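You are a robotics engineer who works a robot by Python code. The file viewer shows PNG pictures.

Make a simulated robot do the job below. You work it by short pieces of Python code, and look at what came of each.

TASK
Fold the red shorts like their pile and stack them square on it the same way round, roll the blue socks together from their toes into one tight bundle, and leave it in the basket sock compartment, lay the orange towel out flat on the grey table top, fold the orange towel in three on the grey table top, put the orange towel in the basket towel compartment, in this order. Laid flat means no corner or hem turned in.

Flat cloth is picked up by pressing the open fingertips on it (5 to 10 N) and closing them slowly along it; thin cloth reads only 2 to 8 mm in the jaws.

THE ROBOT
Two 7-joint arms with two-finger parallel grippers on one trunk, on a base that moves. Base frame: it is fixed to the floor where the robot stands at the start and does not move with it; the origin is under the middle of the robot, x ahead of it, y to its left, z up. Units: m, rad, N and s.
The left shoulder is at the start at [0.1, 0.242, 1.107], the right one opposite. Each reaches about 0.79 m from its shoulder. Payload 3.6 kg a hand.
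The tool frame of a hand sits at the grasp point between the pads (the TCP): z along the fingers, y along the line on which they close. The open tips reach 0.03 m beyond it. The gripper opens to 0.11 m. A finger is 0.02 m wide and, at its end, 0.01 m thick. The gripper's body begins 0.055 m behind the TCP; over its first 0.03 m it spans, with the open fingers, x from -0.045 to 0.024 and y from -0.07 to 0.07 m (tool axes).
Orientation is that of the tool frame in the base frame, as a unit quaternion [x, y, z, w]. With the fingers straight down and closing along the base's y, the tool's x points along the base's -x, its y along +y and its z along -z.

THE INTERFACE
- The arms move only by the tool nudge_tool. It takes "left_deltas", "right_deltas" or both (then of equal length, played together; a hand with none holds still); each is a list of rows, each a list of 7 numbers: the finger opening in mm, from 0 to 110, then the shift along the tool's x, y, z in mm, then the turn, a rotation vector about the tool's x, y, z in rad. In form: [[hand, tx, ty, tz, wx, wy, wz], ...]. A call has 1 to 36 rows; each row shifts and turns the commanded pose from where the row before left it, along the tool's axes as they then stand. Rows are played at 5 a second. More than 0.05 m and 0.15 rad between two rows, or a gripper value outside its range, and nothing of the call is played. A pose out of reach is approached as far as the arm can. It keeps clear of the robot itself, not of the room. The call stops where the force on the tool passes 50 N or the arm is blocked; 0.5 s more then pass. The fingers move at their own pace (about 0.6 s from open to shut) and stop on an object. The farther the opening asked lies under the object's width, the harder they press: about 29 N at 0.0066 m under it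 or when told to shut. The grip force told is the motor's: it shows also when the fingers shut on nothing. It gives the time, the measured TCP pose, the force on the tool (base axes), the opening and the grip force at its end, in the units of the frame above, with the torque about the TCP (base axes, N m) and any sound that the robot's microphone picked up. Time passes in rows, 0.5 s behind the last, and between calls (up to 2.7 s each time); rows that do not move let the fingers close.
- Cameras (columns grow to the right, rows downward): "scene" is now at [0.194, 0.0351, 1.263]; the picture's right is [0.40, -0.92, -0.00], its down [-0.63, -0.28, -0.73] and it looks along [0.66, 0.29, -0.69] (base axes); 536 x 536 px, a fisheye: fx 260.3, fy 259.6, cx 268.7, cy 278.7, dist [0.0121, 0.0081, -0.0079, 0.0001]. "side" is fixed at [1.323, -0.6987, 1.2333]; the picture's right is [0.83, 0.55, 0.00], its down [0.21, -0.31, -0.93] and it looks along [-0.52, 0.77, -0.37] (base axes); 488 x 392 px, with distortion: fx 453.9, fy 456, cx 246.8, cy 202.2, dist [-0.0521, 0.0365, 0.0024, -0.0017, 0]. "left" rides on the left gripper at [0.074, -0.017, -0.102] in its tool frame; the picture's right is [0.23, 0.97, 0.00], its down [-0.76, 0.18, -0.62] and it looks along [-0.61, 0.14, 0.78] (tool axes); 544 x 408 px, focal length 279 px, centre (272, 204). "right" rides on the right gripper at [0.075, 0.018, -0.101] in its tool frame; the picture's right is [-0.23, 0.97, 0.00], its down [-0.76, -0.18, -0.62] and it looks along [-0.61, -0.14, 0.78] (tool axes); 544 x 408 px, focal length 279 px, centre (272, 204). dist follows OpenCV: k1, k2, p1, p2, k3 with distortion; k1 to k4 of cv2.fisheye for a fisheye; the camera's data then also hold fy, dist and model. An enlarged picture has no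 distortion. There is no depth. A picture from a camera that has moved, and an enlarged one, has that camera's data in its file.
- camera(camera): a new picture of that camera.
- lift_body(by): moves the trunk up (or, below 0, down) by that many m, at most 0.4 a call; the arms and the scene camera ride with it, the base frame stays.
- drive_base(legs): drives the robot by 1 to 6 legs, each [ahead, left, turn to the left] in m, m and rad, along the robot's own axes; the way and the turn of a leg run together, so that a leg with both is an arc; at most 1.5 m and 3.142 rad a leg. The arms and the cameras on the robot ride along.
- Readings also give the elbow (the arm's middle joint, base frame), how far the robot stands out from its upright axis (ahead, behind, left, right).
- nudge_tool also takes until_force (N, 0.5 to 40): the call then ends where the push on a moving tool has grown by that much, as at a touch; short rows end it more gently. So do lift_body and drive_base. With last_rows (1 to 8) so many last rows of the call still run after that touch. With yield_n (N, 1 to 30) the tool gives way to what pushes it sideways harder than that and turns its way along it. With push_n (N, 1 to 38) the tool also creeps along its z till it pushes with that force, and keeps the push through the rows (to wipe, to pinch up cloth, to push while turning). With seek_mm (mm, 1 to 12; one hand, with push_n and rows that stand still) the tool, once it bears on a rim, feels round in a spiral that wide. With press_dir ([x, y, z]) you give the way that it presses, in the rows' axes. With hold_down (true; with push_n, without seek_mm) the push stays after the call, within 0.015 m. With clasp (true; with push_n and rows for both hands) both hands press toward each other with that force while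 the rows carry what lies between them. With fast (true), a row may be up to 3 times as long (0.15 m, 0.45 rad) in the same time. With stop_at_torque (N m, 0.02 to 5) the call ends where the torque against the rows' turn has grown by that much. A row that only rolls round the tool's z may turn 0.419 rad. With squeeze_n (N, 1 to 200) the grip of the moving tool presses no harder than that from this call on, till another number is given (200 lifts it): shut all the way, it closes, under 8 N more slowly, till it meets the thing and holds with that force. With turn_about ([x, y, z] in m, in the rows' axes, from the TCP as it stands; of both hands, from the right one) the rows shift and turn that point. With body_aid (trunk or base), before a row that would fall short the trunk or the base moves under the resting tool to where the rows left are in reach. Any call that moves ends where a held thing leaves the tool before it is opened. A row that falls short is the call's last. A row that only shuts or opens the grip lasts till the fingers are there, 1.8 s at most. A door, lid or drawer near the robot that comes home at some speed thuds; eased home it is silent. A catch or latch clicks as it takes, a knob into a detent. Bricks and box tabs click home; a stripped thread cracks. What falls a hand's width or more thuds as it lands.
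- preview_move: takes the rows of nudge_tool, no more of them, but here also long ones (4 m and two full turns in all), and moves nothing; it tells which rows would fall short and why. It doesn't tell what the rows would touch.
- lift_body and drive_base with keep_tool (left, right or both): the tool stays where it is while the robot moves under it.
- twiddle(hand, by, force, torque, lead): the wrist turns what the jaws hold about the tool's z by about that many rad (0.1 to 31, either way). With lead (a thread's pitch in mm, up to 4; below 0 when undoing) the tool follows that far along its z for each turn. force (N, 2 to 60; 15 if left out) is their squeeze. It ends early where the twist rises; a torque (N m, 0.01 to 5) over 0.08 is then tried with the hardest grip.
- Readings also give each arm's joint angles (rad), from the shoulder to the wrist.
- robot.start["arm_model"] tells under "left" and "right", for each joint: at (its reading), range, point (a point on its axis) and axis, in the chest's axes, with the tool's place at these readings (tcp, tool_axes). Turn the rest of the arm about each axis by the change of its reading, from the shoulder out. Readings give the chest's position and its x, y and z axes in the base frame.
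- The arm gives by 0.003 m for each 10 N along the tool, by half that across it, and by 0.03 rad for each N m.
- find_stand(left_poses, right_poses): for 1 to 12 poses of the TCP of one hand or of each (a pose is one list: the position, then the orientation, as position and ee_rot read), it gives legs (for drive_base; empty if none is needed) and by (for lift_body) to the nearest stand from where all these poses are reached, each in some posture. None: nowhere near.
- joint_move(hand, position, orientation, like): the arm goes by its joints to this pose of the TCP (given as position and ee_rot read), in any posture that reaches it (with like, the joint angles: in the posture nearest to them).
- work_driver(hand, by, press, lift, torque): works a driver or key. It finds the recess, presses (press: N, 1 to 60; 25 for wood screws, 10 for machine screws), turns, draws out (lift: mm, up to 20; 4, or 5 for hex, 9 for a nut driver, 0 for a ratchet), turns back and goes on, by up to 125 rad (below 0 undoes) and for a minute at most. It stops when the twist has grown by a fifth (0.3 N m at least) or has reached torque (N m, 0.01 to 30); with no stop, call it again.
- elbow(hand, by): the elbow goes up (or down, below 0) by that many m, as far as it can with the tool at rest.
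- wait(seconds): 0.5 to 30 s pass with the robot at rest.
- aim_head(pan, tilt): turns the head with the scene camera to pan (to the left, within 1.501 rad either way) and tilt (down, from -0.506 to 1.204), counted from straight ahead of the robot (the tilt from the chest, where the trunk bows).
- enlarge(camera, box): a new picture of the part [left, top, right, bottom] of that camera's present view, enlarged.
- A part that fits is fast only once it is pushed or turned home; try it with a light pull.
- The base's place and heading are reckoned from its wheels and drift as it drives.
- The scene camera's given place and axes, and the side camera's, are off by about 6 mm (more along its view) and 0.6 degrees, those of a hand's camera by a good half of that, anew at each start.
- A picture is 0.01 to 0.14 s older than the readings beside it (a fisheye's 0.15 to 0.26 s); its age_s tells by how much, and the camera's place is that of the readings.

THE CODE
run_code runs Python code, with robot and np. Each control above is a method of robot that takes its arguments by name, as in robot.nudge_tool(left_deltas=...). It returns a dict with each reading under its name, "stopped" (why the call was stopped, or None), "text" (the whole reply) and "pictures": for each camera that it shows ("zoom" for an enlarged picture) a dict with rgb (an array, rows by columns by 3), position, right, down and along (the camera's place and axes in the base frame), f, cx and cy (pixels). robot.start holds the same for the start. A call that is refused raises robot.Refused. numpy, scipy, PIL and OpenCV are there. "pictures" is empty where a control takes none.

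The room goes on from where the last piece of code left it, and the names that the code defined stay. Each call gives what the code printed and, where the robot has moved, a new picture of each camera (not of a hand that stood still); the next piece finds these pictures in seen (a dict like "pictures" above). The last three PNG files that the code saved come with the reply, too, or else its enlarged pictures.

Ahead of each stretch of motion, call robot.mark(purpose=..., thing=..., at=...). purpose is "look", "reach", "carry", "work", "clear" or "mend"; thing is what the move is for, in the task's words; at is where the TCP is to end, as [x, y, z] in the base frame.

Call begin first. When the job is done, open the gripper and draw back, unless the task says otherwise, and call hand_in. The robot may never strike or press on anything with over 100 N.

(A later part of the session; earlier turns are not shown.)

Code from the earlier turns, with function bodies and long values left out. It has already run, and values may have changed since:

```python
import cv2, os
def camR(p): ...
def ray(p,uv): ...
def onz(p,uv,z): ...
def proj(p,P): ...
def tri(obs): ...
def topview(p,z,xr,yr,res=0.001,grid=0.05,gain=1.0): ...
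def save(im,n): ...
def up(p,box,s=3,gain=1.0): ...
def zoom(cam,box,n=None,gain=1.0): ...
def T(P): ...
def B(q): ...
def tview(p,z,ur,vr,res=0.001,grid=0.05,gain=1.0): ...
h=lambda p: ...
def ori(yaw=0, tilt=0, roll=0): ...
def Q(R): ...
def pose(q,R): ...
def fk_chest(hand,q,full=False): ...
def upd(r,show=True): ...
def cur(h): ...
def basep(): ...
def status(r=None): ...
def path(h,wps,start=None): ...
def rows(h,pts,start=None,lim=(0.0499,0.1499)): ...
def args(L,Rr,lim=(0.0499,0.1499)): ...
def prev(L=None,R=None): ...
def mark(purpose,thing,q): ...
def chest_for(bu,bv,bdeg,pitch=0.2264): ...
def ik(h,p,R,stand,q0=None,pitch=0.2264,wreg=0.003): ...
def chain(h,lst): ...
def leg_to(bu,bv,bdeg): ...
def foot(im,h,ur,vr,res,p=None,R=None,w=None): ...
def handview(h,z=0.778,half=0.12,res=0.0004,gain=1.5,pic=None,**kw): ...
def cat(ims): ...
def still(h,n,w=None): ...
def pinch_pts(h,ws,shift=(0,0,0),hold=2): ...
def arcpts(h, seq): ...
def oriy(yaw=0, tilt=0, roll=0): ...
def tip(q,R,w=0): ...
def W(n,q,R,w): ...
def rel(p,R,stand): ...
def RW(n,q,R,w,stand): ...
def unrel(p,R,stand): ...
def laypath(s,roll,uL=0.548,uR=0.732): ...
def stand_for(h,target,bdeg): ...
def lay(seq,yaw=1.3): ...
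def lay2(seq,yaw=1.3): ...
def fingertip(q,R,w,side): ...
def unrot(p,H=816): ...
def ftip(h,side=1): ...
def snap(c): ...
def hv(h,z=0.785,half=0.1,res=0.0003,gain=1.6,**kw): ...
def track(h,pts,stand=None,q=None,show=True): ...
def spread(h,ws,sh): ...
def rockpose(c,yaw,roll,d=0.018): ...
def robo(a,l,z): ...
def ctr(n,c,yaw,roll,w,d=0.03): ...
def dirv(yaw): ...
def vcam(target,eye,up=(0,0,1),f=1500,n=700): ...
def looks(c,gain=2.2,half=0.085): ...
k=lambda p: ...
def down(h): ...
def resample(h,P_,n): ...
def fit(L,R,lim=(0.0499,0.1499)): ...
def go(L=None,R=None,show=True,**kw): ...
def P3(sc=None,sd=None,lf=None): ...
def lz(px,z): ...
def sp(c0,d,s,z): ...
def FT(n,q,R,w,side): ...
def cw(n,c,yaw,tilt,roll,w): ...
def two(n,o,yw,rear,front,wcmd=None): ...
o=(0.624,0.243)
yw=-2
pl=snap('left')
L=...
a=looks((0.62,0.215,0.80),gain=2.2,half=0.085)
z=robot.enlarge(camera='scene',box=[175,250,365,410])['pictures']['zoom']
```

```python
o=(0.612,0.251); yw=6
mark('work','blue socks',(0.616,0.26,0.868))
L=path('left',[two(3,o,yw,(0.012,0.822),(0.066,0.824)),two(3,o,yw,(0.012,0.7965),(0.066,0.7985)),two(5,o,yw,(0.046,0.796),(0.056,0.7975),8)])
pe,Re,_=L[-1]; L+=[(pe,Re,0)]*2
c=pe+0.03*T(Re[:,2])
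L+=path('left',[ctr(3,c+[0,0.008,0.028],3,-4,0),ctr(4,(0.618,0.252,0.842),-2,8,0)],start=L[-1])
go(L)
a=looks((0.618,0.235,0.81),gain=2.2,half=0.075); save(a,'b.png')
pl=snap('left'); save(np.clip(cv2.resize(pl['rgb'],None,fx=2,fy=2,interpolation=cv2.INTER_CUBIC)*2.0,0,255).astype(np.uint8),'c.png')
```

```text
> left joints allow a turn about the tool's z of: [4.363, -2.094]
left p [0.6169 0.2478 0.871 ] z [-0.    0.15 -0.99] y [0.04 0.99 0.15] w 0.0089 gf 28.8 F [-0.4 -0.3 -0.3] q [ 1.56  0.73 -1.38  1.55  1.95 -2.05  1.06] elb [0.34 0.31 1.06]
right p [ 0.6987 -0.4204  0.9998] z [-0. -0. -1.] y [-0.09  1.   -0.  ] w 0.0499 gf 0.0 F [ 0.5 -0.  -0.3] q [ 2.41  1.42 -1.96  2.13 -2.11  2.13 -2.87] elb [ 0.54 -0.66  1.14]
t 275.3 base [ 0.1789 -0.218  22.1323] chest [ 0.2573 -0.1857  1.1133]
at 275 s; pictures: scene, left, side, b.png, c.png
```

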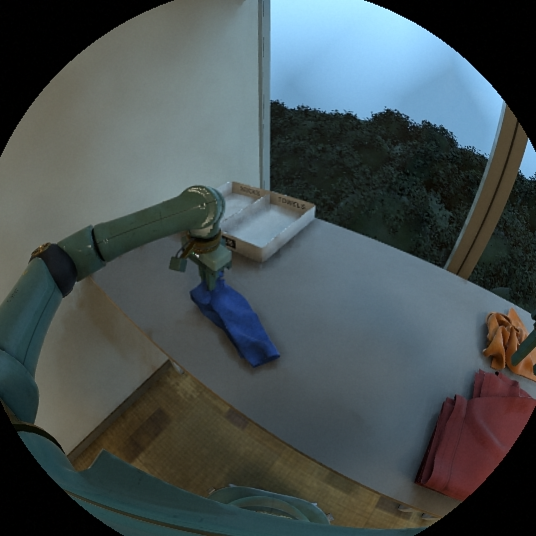

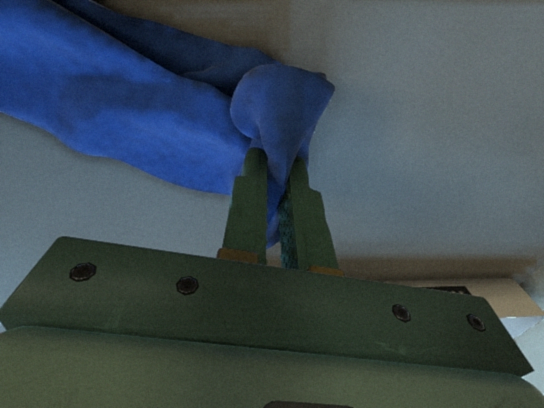

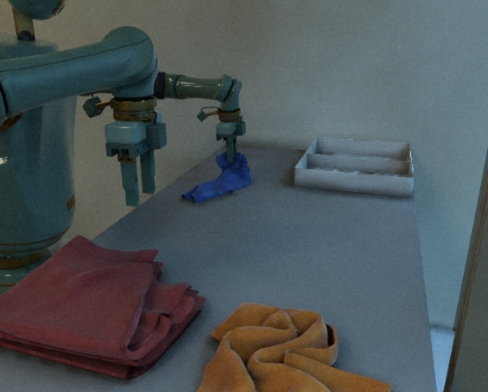

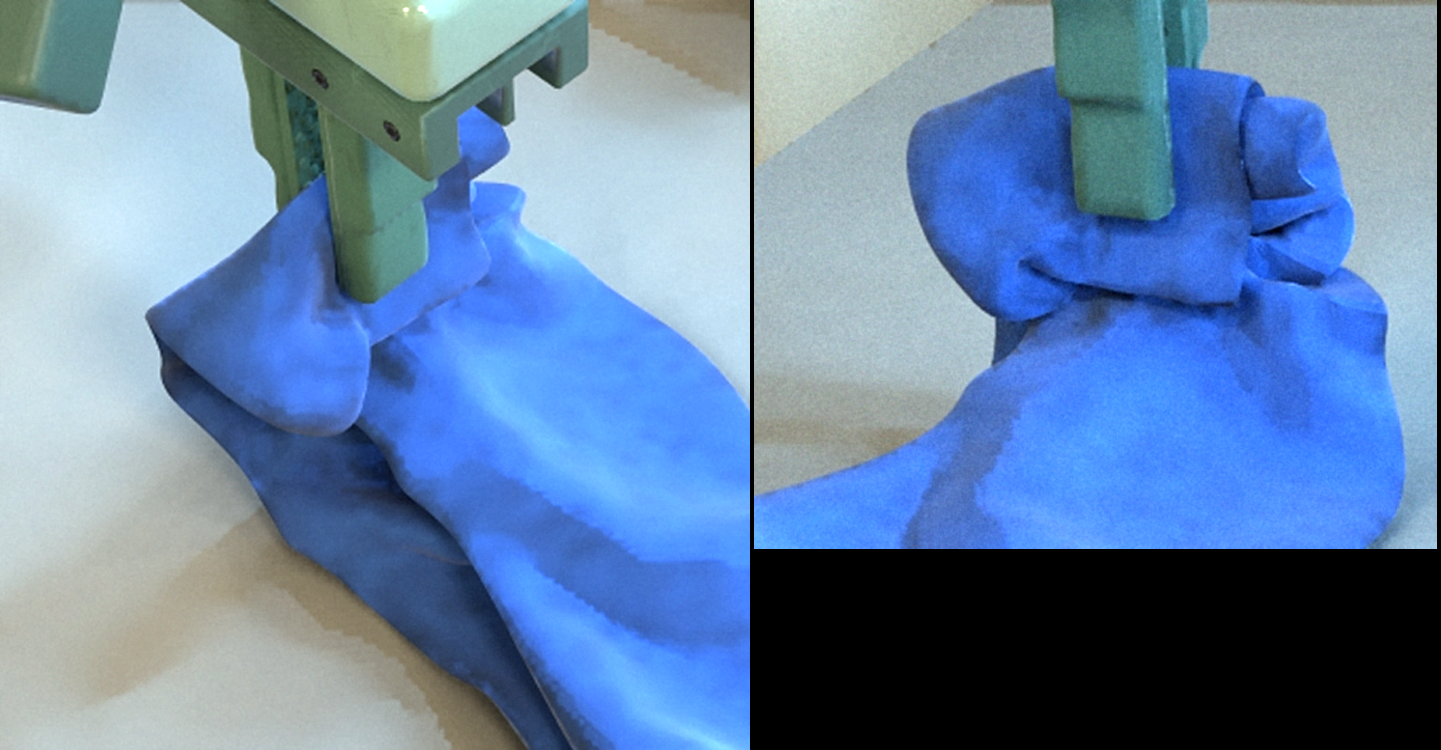

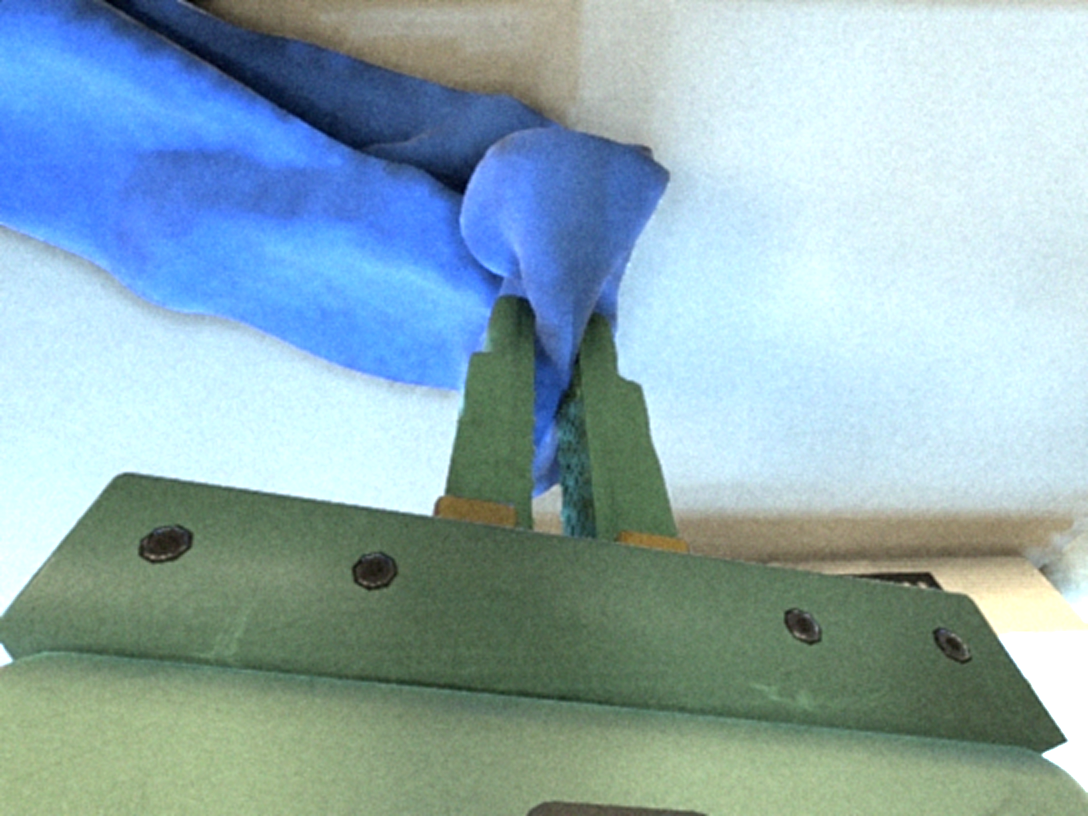

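```python
yw=-4
L=path('left',[ctr(3,(0.618,0.251,0.836),yw,32,0),ctr(4,(0.618,0.244,0.812),yw,58,0)])
mark('work','blue socks',L[-1][0])
go(L)
a=looks((0.618,0.235,0.80),gain=2.2,half=0.075); save(a,'b.png')
pl=snap('left'); save(np.clip(cv2.resize(pl['rgb'],None,fx=2,fy=2,interpolation=cv2.INTER_CUBIC)*2.4,0,255).astype(np.uint8),'c.png')
```

```text
> left joints allow a turn about the tool's z of: [4.887, -1.222]
left p [0.6167 0.2178 0.8276] z [ 0.06  0.84 -0.53] y [0.03 0.53 0.85] w 0.0086 gf 29.1 F [-0.2  0.1  0.2] q [ 1.62  0.4  -1.92  1.61  1.72 -2.53  1.85] elb [0.42 0.24 1.05]
right p [ 0.6985 -0.4204  1.0001] z [-0. -0. -1.] y [-0.09  1.   -0.  ] w 0.0499 gf 0.1 F [0.2 0.3 0. ] q [ 2.41  1.42 -1.96  2.13 -2.11  2.13 -2.87] elb [ 0.54 -0.66  1.14]
t 277.1 base [ 0.1789 -0.218  22.1323] chest [ 0.2571 -0.1857  1.1133]
at 277 s; pictures: scene, left, side, b.png, c.png
```

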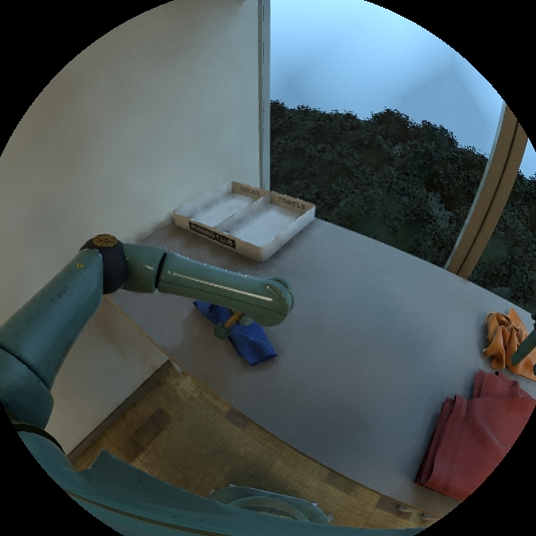

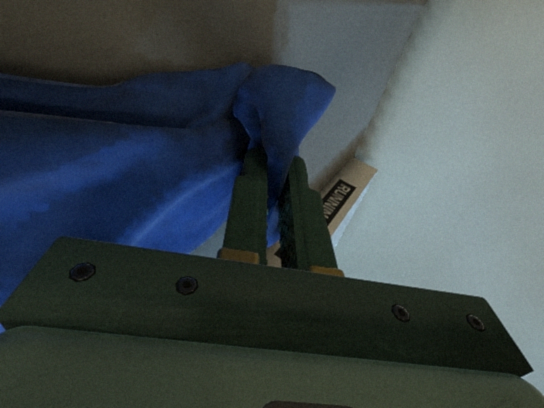

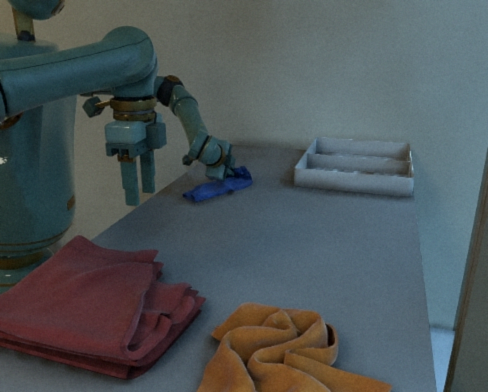

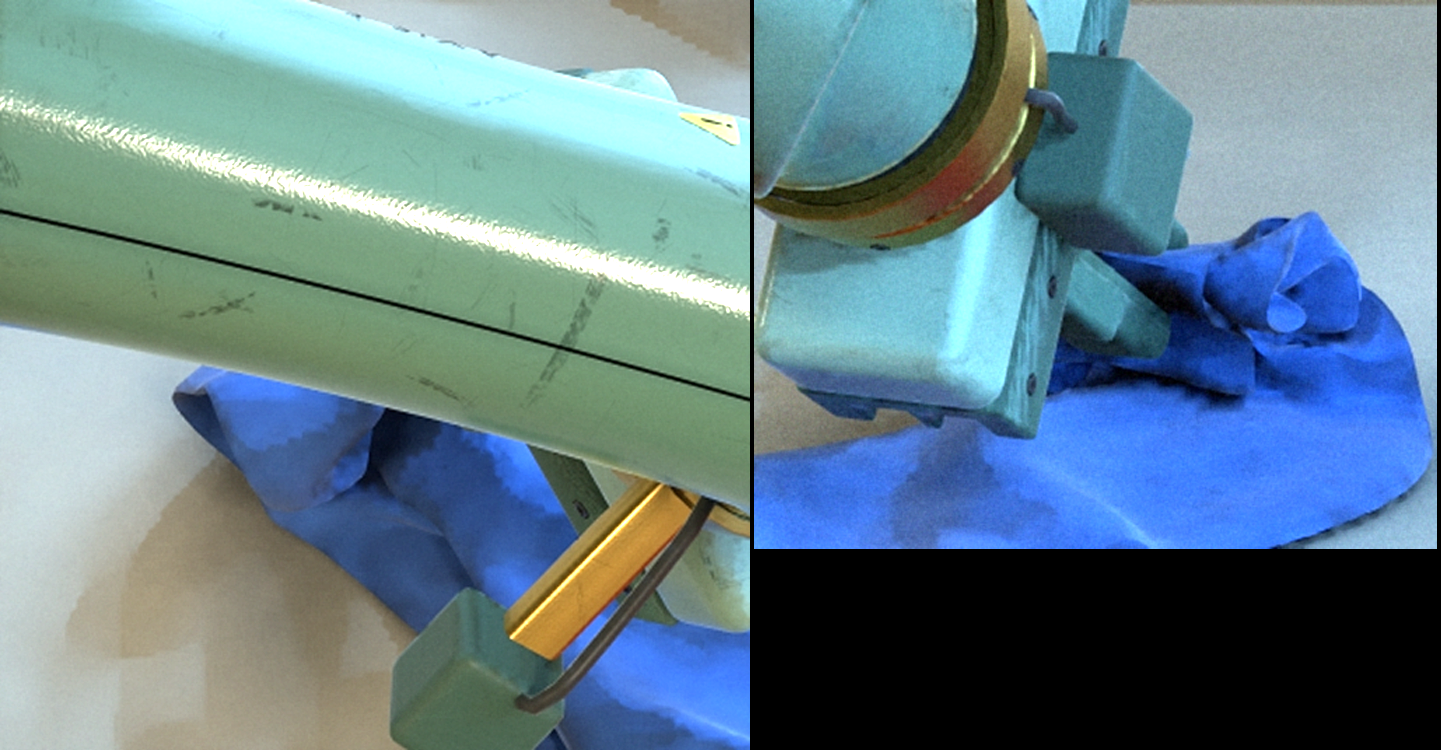

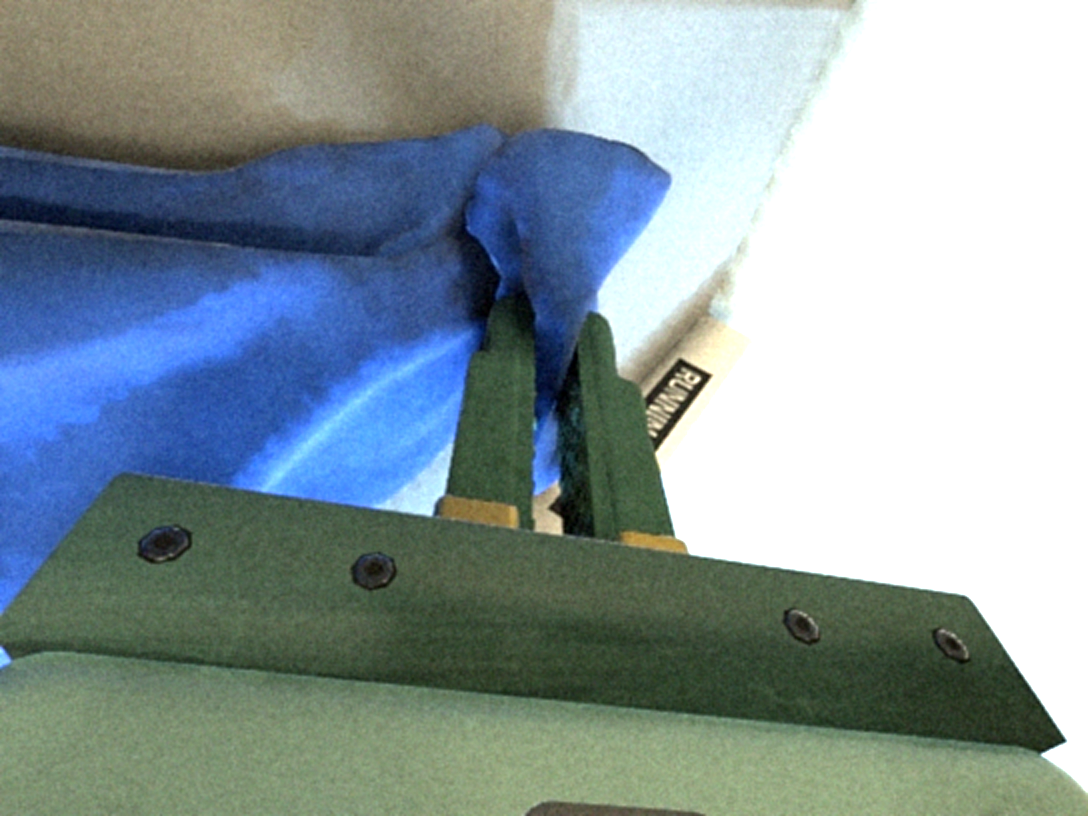

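```python
mark('work','blue socks',(0.616,0.225,0.878))
L=path('left',[ctr(3,(0.616,0.226,0.808),yw,60,0),ctr(2,(0.616,0.228,0.812),yw,60,22),ctr(3,(0.614,0.198,0.822),yw,56,32),ctr(2,(0.614,0.192,0.840),yw,38,44),ctr(4,(0.616,0.222,0.850),yw,-8,64)])
go(L)
a=looks((0.616,0.225,0.80),gain=2.2,half=0.085); save(a,'b.png')
save(hv('left',0.805,0.09,0.0003,2.0),'c.png')
z=robot.enlarge(camera='scene',box=[175,250,365,410])['pictures']['zoom']
save(tview(z,0.775,(0.47,0.80),(-0.12,0.36),0.0005,0.05,2.0),'a.png')
```

```text
> left joints allow a turn about the tool's z of: [4.363, -2.269]
left p [0.6163 0.2271 0.8802] z [-0.01 -0.14 -0.99] y [ 0.07  0.99 -0.14] w 0.0638 gf 0.1 F [-0.4  0.   0. ] q [ 1.52  0.75 -1.28  1.48  2.15 -1.98  0.9 ] elb [0.34 0.31 1.05]
right p [ 0.6985 -0.4205  1.    ] z [-0. -0. -1.] y [-0.09  1.   -0.  ] w 0.0499 gf 0.1 F [ 0.4 -0.  -0.2] q [ 2.41  1.42 -1.96  2.13 -2.11  2.12 -2.87] elb [ 0.54 -0.66  1.14]
t 281.5 base [ 0.1789 -0.2181 22.1323] chest [ 0.2569 -0.1857  1.1136]
at 282 s; pictures: scene, left, side, b.png, c.png, a.png
```

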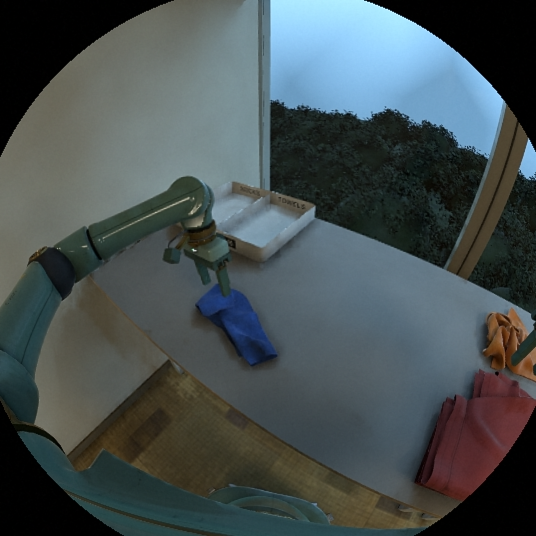

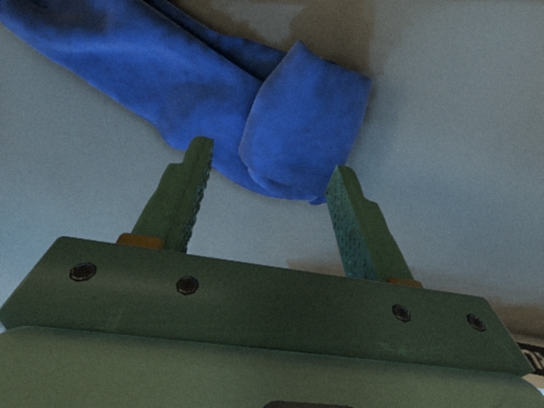

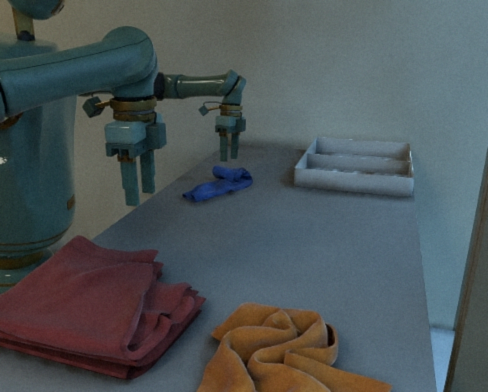

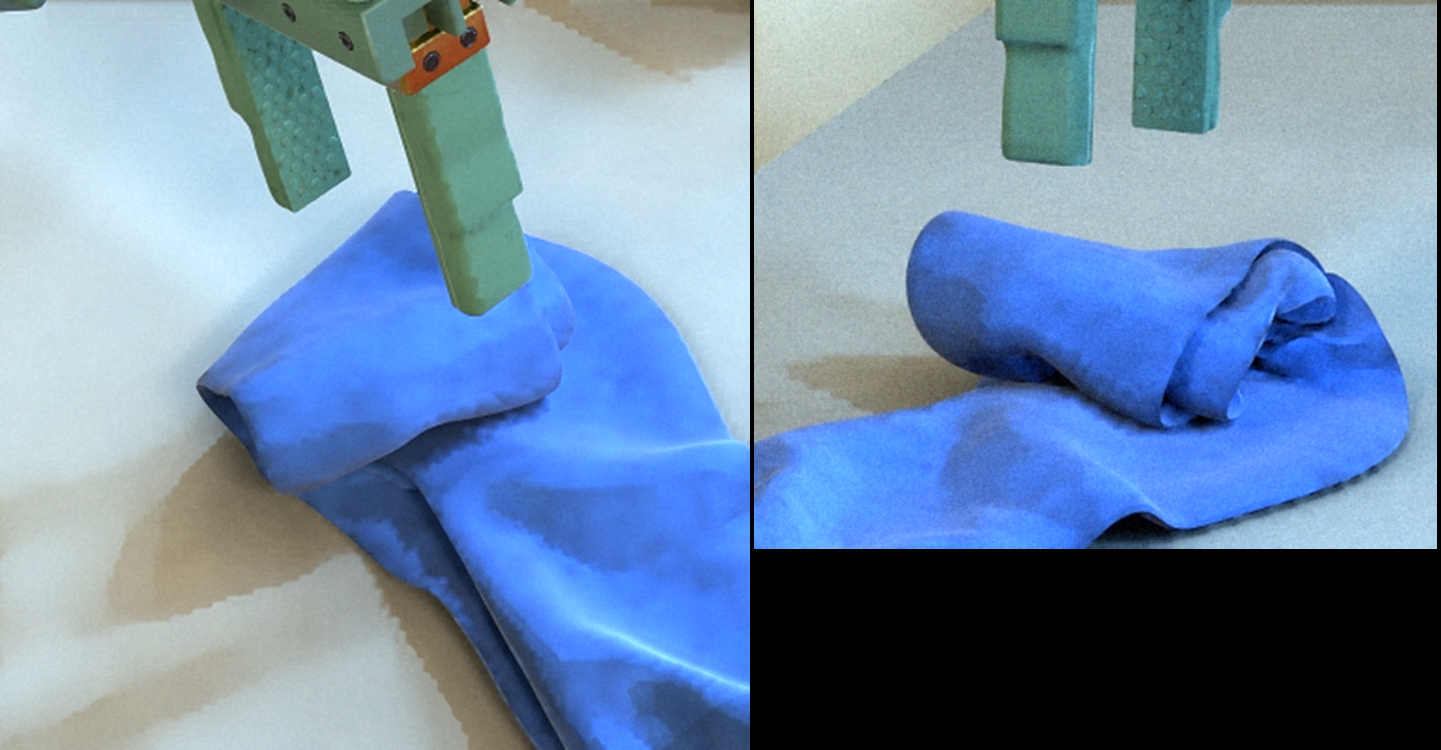

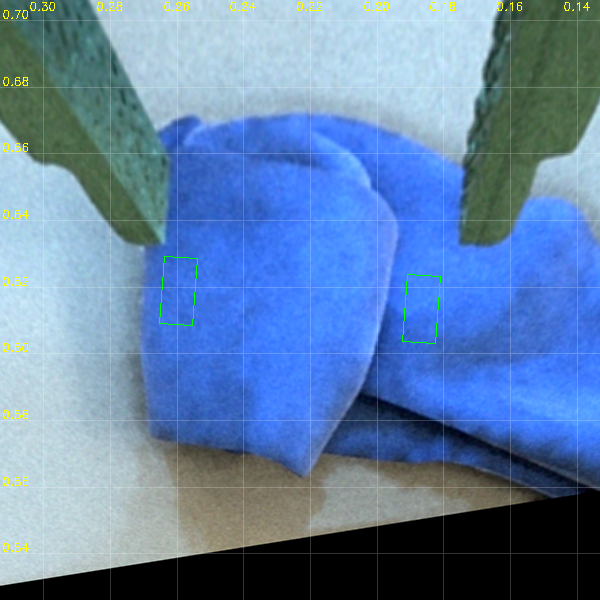

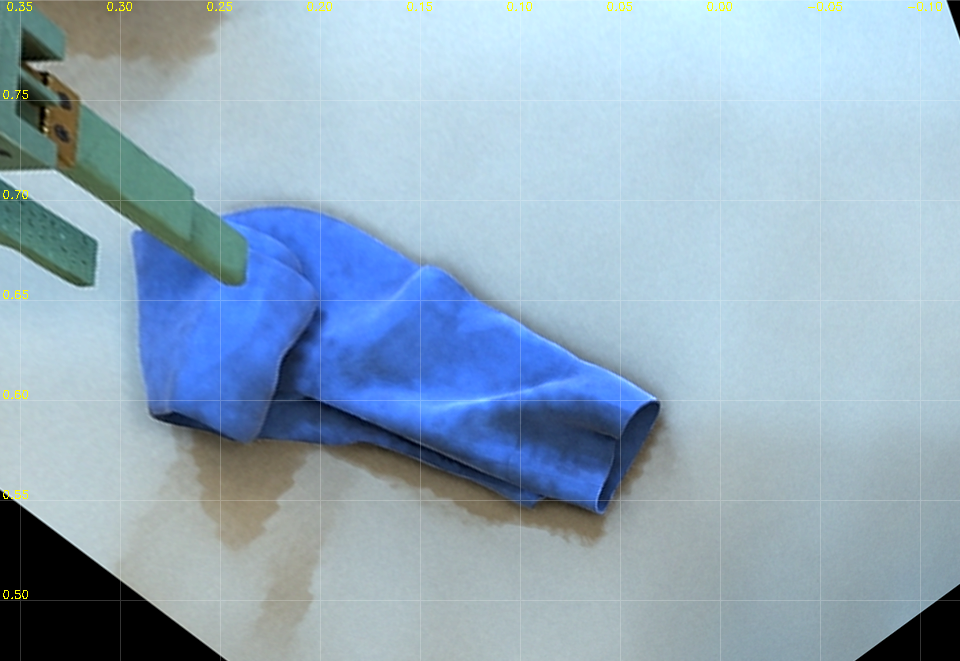

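```python
o=(0.620,0.270); yw=-6; d=-dirv(yw)
mark('work','blue socks',(0.612,0.18,0.83))
L=path('left',[two(4,o,yw,(-0.012,0.800),(0.050,0.842)),two(2,o,yw,(-0.006,0.7865),(0.053,0.828)),two(3,o,yw,(0.020,0.7865),(0.054,0.812)),two(3,o,yw,(0.040,0.7865),(0.052,0.797),14)])
pe,Re,_=L[-1]; L+=[(pe,Re,0)]*2
c=pe+0.03*T(Re[:,2]); print(c)
prev(L); go(L)
a=looks((0.616,0.235,0.81),gain=2.2,half=0.085); save(a,'b.png')
pl=snap('left'); save(np.clip(cv2.resize(pl['rgb'],None,fx=2,fy=2,interpolation=cv2.INTER_CUBIC)*2.0,0,255).astype(np.uint8),'c.png')
```

```text
[0.6152 0.2243 0.7917]
PREVIEW: every row is in reach
  > left joints allow a turn about the tool's z of: [3.84, -2.793]
left p [0.6167 0.2433 0.8147] z [-0.07 -0.66 -0.75] y [ 0.07  0.75 -0.66] w 0.0079 gf 22.8 F [-0.2  0.5  1.9] q [ 1.34  0.61 -1.13  0.85  2.57 -2.07  0.39] elb [0.36 0.28 1.  ]
right p [ 0.6985 -0.4205  1.    ] z [-0. -0. -1.] y [-0.09  1.   -0.  ] w 0.0499 gf 0.0 F [ 0.4  0.2 -0.3] q [ 2.41  1.42 -1.96  2.13 -2.11  2.12 -2.87] elb [ 0.54 -0.66  1.14]
t 285.4 base [ 0.1789 -0.218  22.1323] chest [ 0.2569 -0.1858  1.1136]
at 286 s; pictures: scene, left, side, b.png, c.png
```

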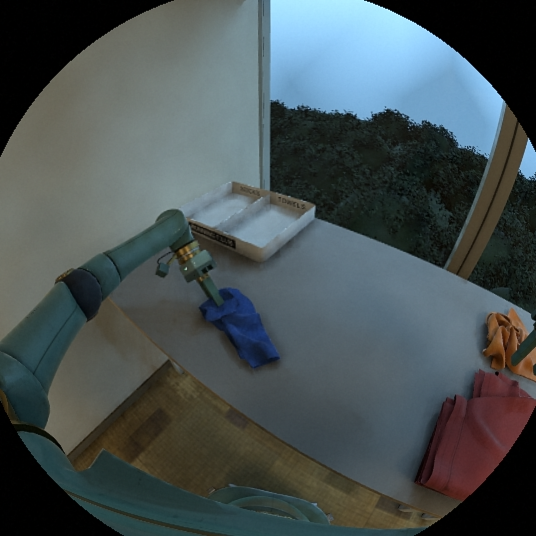

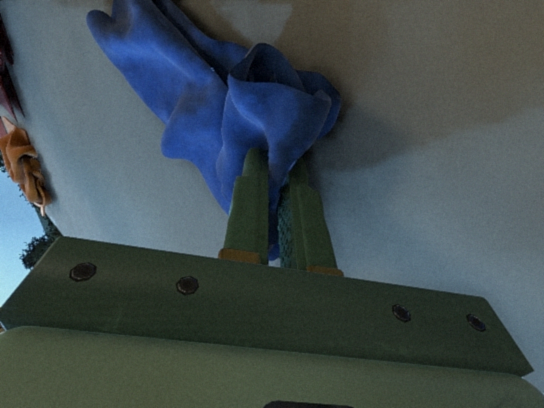

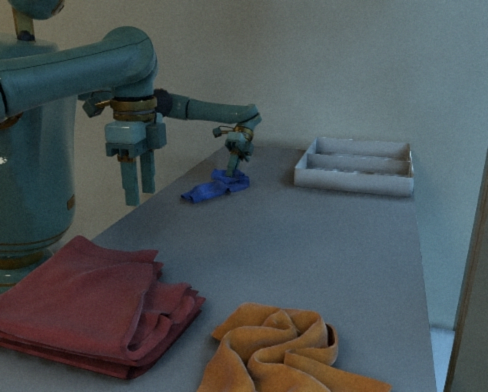

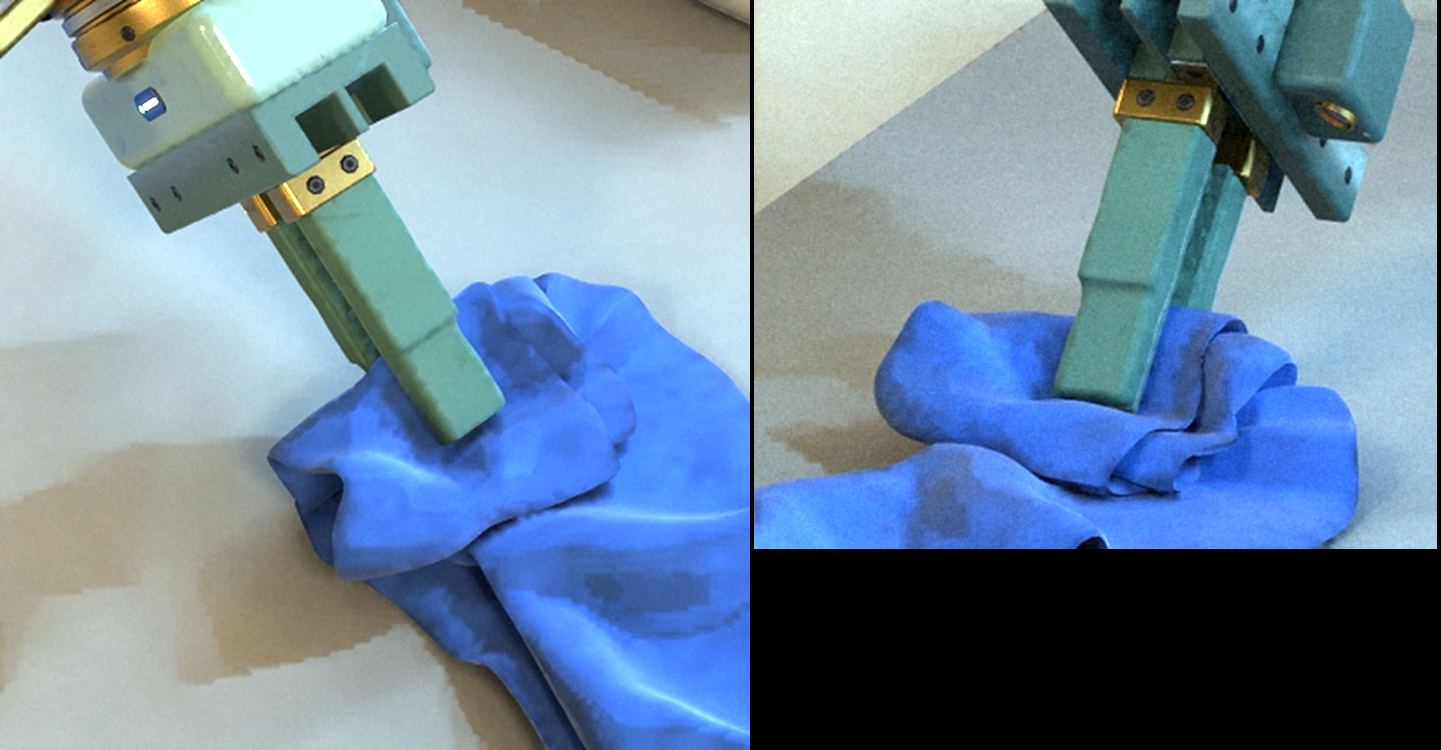

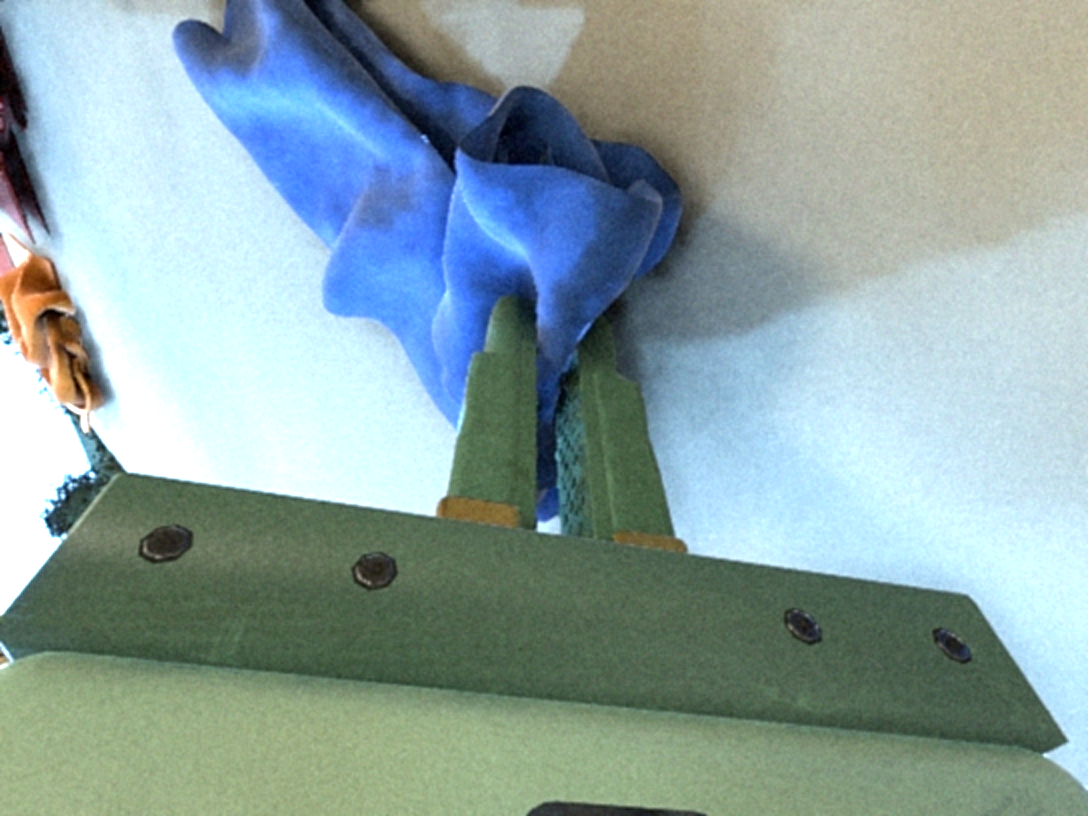

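```python
def oc(s,z,yw_=-12): 
    d_=-dirv(yw_); return np.array([0.6152+(s-0.046)*d_[0],0.2243+(s-0.046)*d_[1],z])
L=path('left',[ctr(3,oc(0.052,0.818),-7,-22,0),ctr(4,oc(0.070,0.834),-10,12,0),ctr(4,oc(0.095,0.830),-14,44,0),ctr(4,oc(0.128,0.812),-16,59,0)])
mark('work','blue socks',L[-1][0])
go(L)
c=oc(0.12,0.80)
a=looks(c,gain=2.2,half=0.085); save(a,'b.png')
pl=snap('left'); save(np.clip(cv2.resize(pl['rgb'],None,fx=2,fy=2,interpolation=cv2.INTER_CUBIC)*2.4,0,255).astype(np.uint8),'c.png')
```

```text
> left joints allow a turn about the tool's z of: [5.236, -1.047]
left p [0.5915 0.1195 0.8264] z [ 0.24  0.83 -0.51] y [0.14 0.49 0.86] w 0.0070 gf 25.0 F [-0.3 -0.2  0.2] q [ 1.76  0.17 -2.16  1.82  1.9  -2.52  2.11] elb [0.46 0.19 1.08]
right p [ 0.6985 -0.4204  1.    ] z [-0. -0. -1.] y [-0.09  1.   -0.  ] w 0.0499 gf 0.0 F [0.4 0.2 0.1] q [ 2.41  1.42 -1.96  2.13 -2.11  2.13 -2.87] elb [ 0.54 -0.66  1.14]
t 289.2 base [ 0.1789 -0.218  22.1323] chest [ 0.2572 -0.1856  1.1128]
at 289 s; pictures: scene, left, side, b.png, c.png
```

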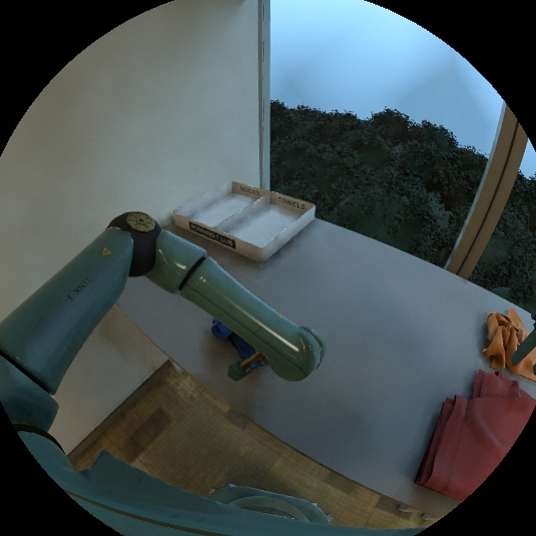

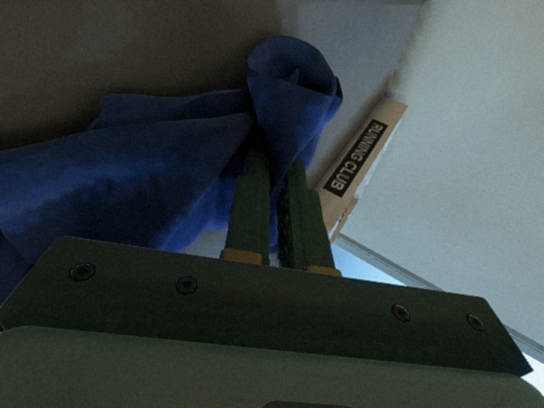

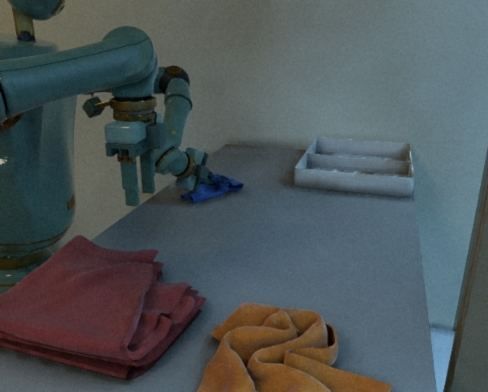

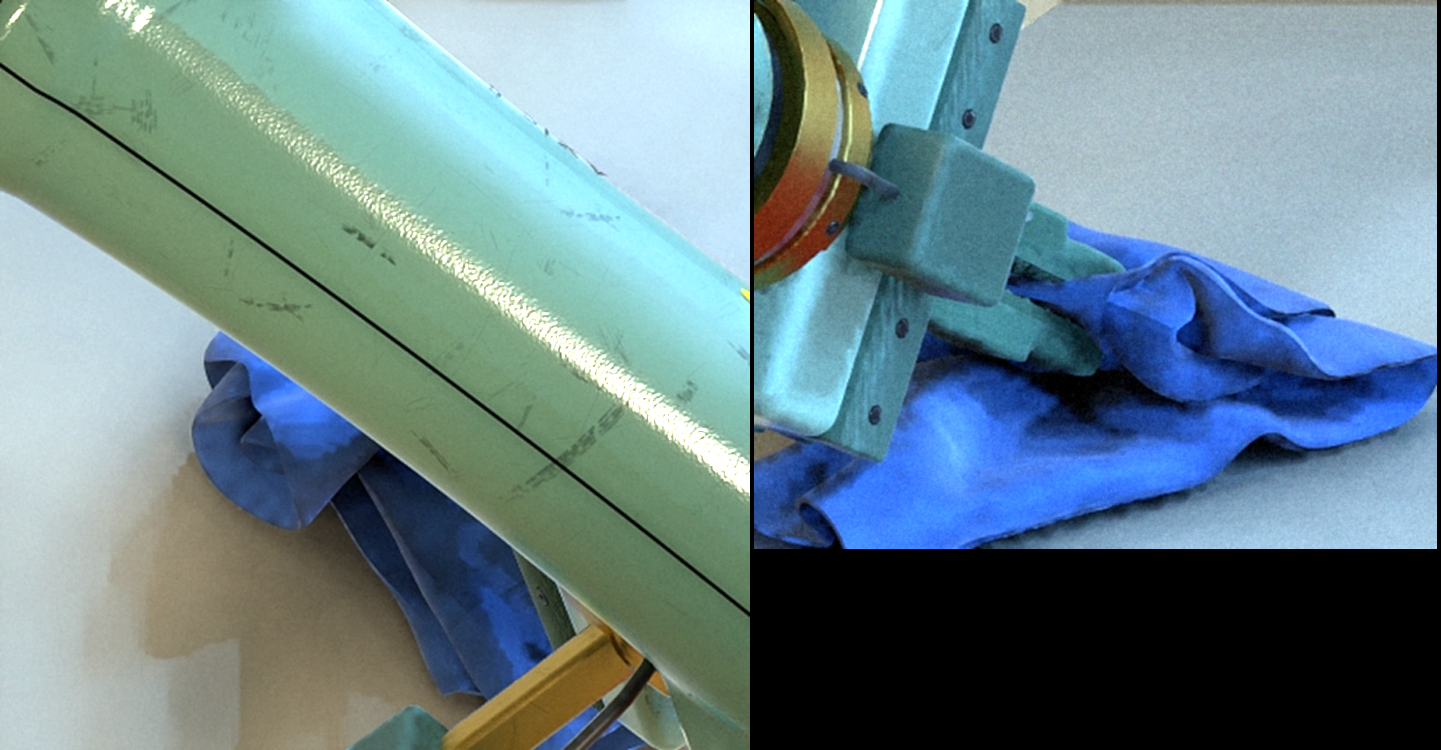

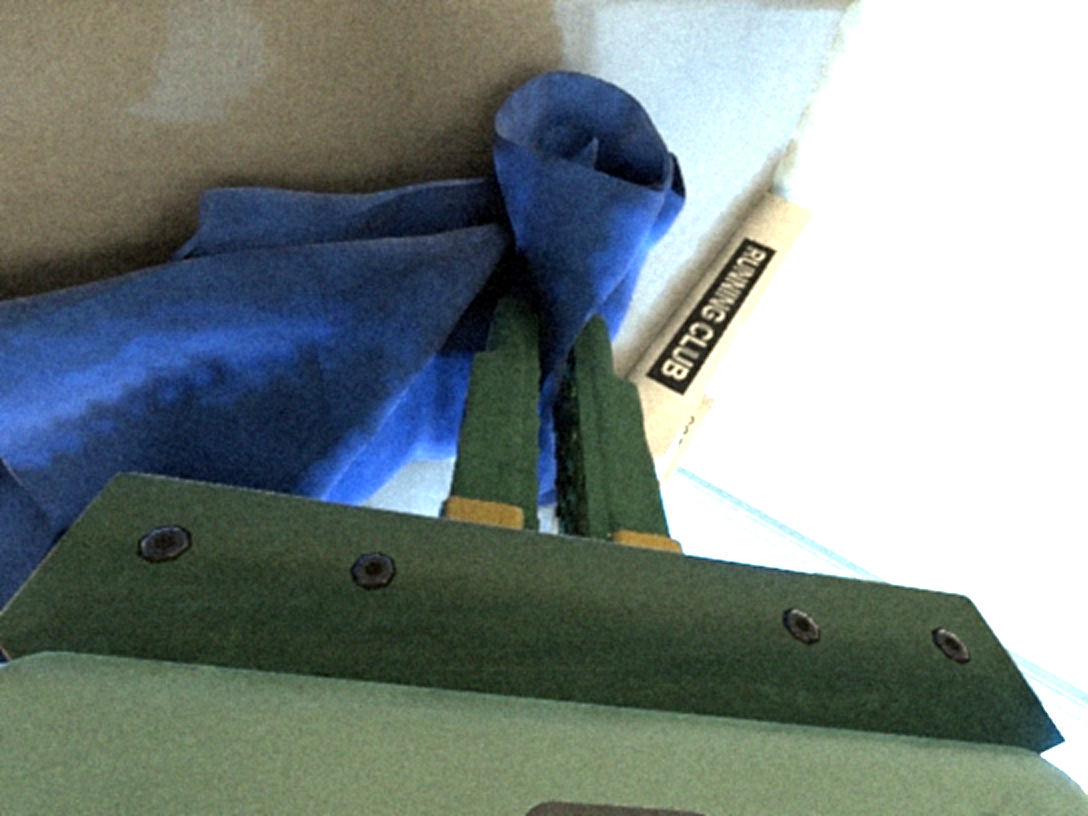

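```python
yw=-16; du=np.array([0.011,-0.002,0])
mark('work','blue socks',oc(0.125,0.88)+du)
L=path('left',[ctr(2,oc(0.128,0.809)+du,yw,59,0),ctr(2,oc(0.126,0.813)+du,yw,59,22),ctr(3,oc(0.152,0.824)+du,yw,55,34),ctr(2,oc(0.156,0.844)+du,yw,38,48),ctr(4,oc(0.118,0.856)+du,yw,-8,72)])
go(L)
c=oc(0.12,0.80)+du
a=looks(c,gain=2.2,half=0.095); save(a,'b.png')
save(hv('left',0.805,0.10,0.0003,2.0),'c.png')
z=robot.enlarge(camera='scene',box=[175,250,365,410])['pictures']['zoom']
save(tview(z,0.775,(0.47,0.80),(-0.12,0.36),0.0005,0.05,2.0),'a.png')
```

```text
> left joints allow a turn about the tool's z of: [4.363, -2.793]
left p [0.6122 0.1565 0.8864] z [-0.03 -0.14 -0.99] y [ 0.27  0.95 -0.14] w 0.0725 gf 0.0 F [-0.4 -0.3  0.1] q [ 1.52  0.67 -1.29  1.62  2.18 -2.02  0.93] elb [0.36 0.3  1.05]
right p [ 0.6984 -0.4204  1.0001] z [-0. -0. -1.] y [-0.09  1.   -0.  ] w 0.0499 gf 0.0 F [ 0.7  0.1 -0.2] q [ 2.41  1.42 -1.96  2.13 -2.11  2.13 -2.87] elb [ 0.54 -0.66  1.14]
t 293.2 base [ 0.1789 -0.218  22.1323] chest [ 0.2569 -0.1857  1.1134]
at 293 s; pictures: scene, left, side, b.png, c.png, a.png
```

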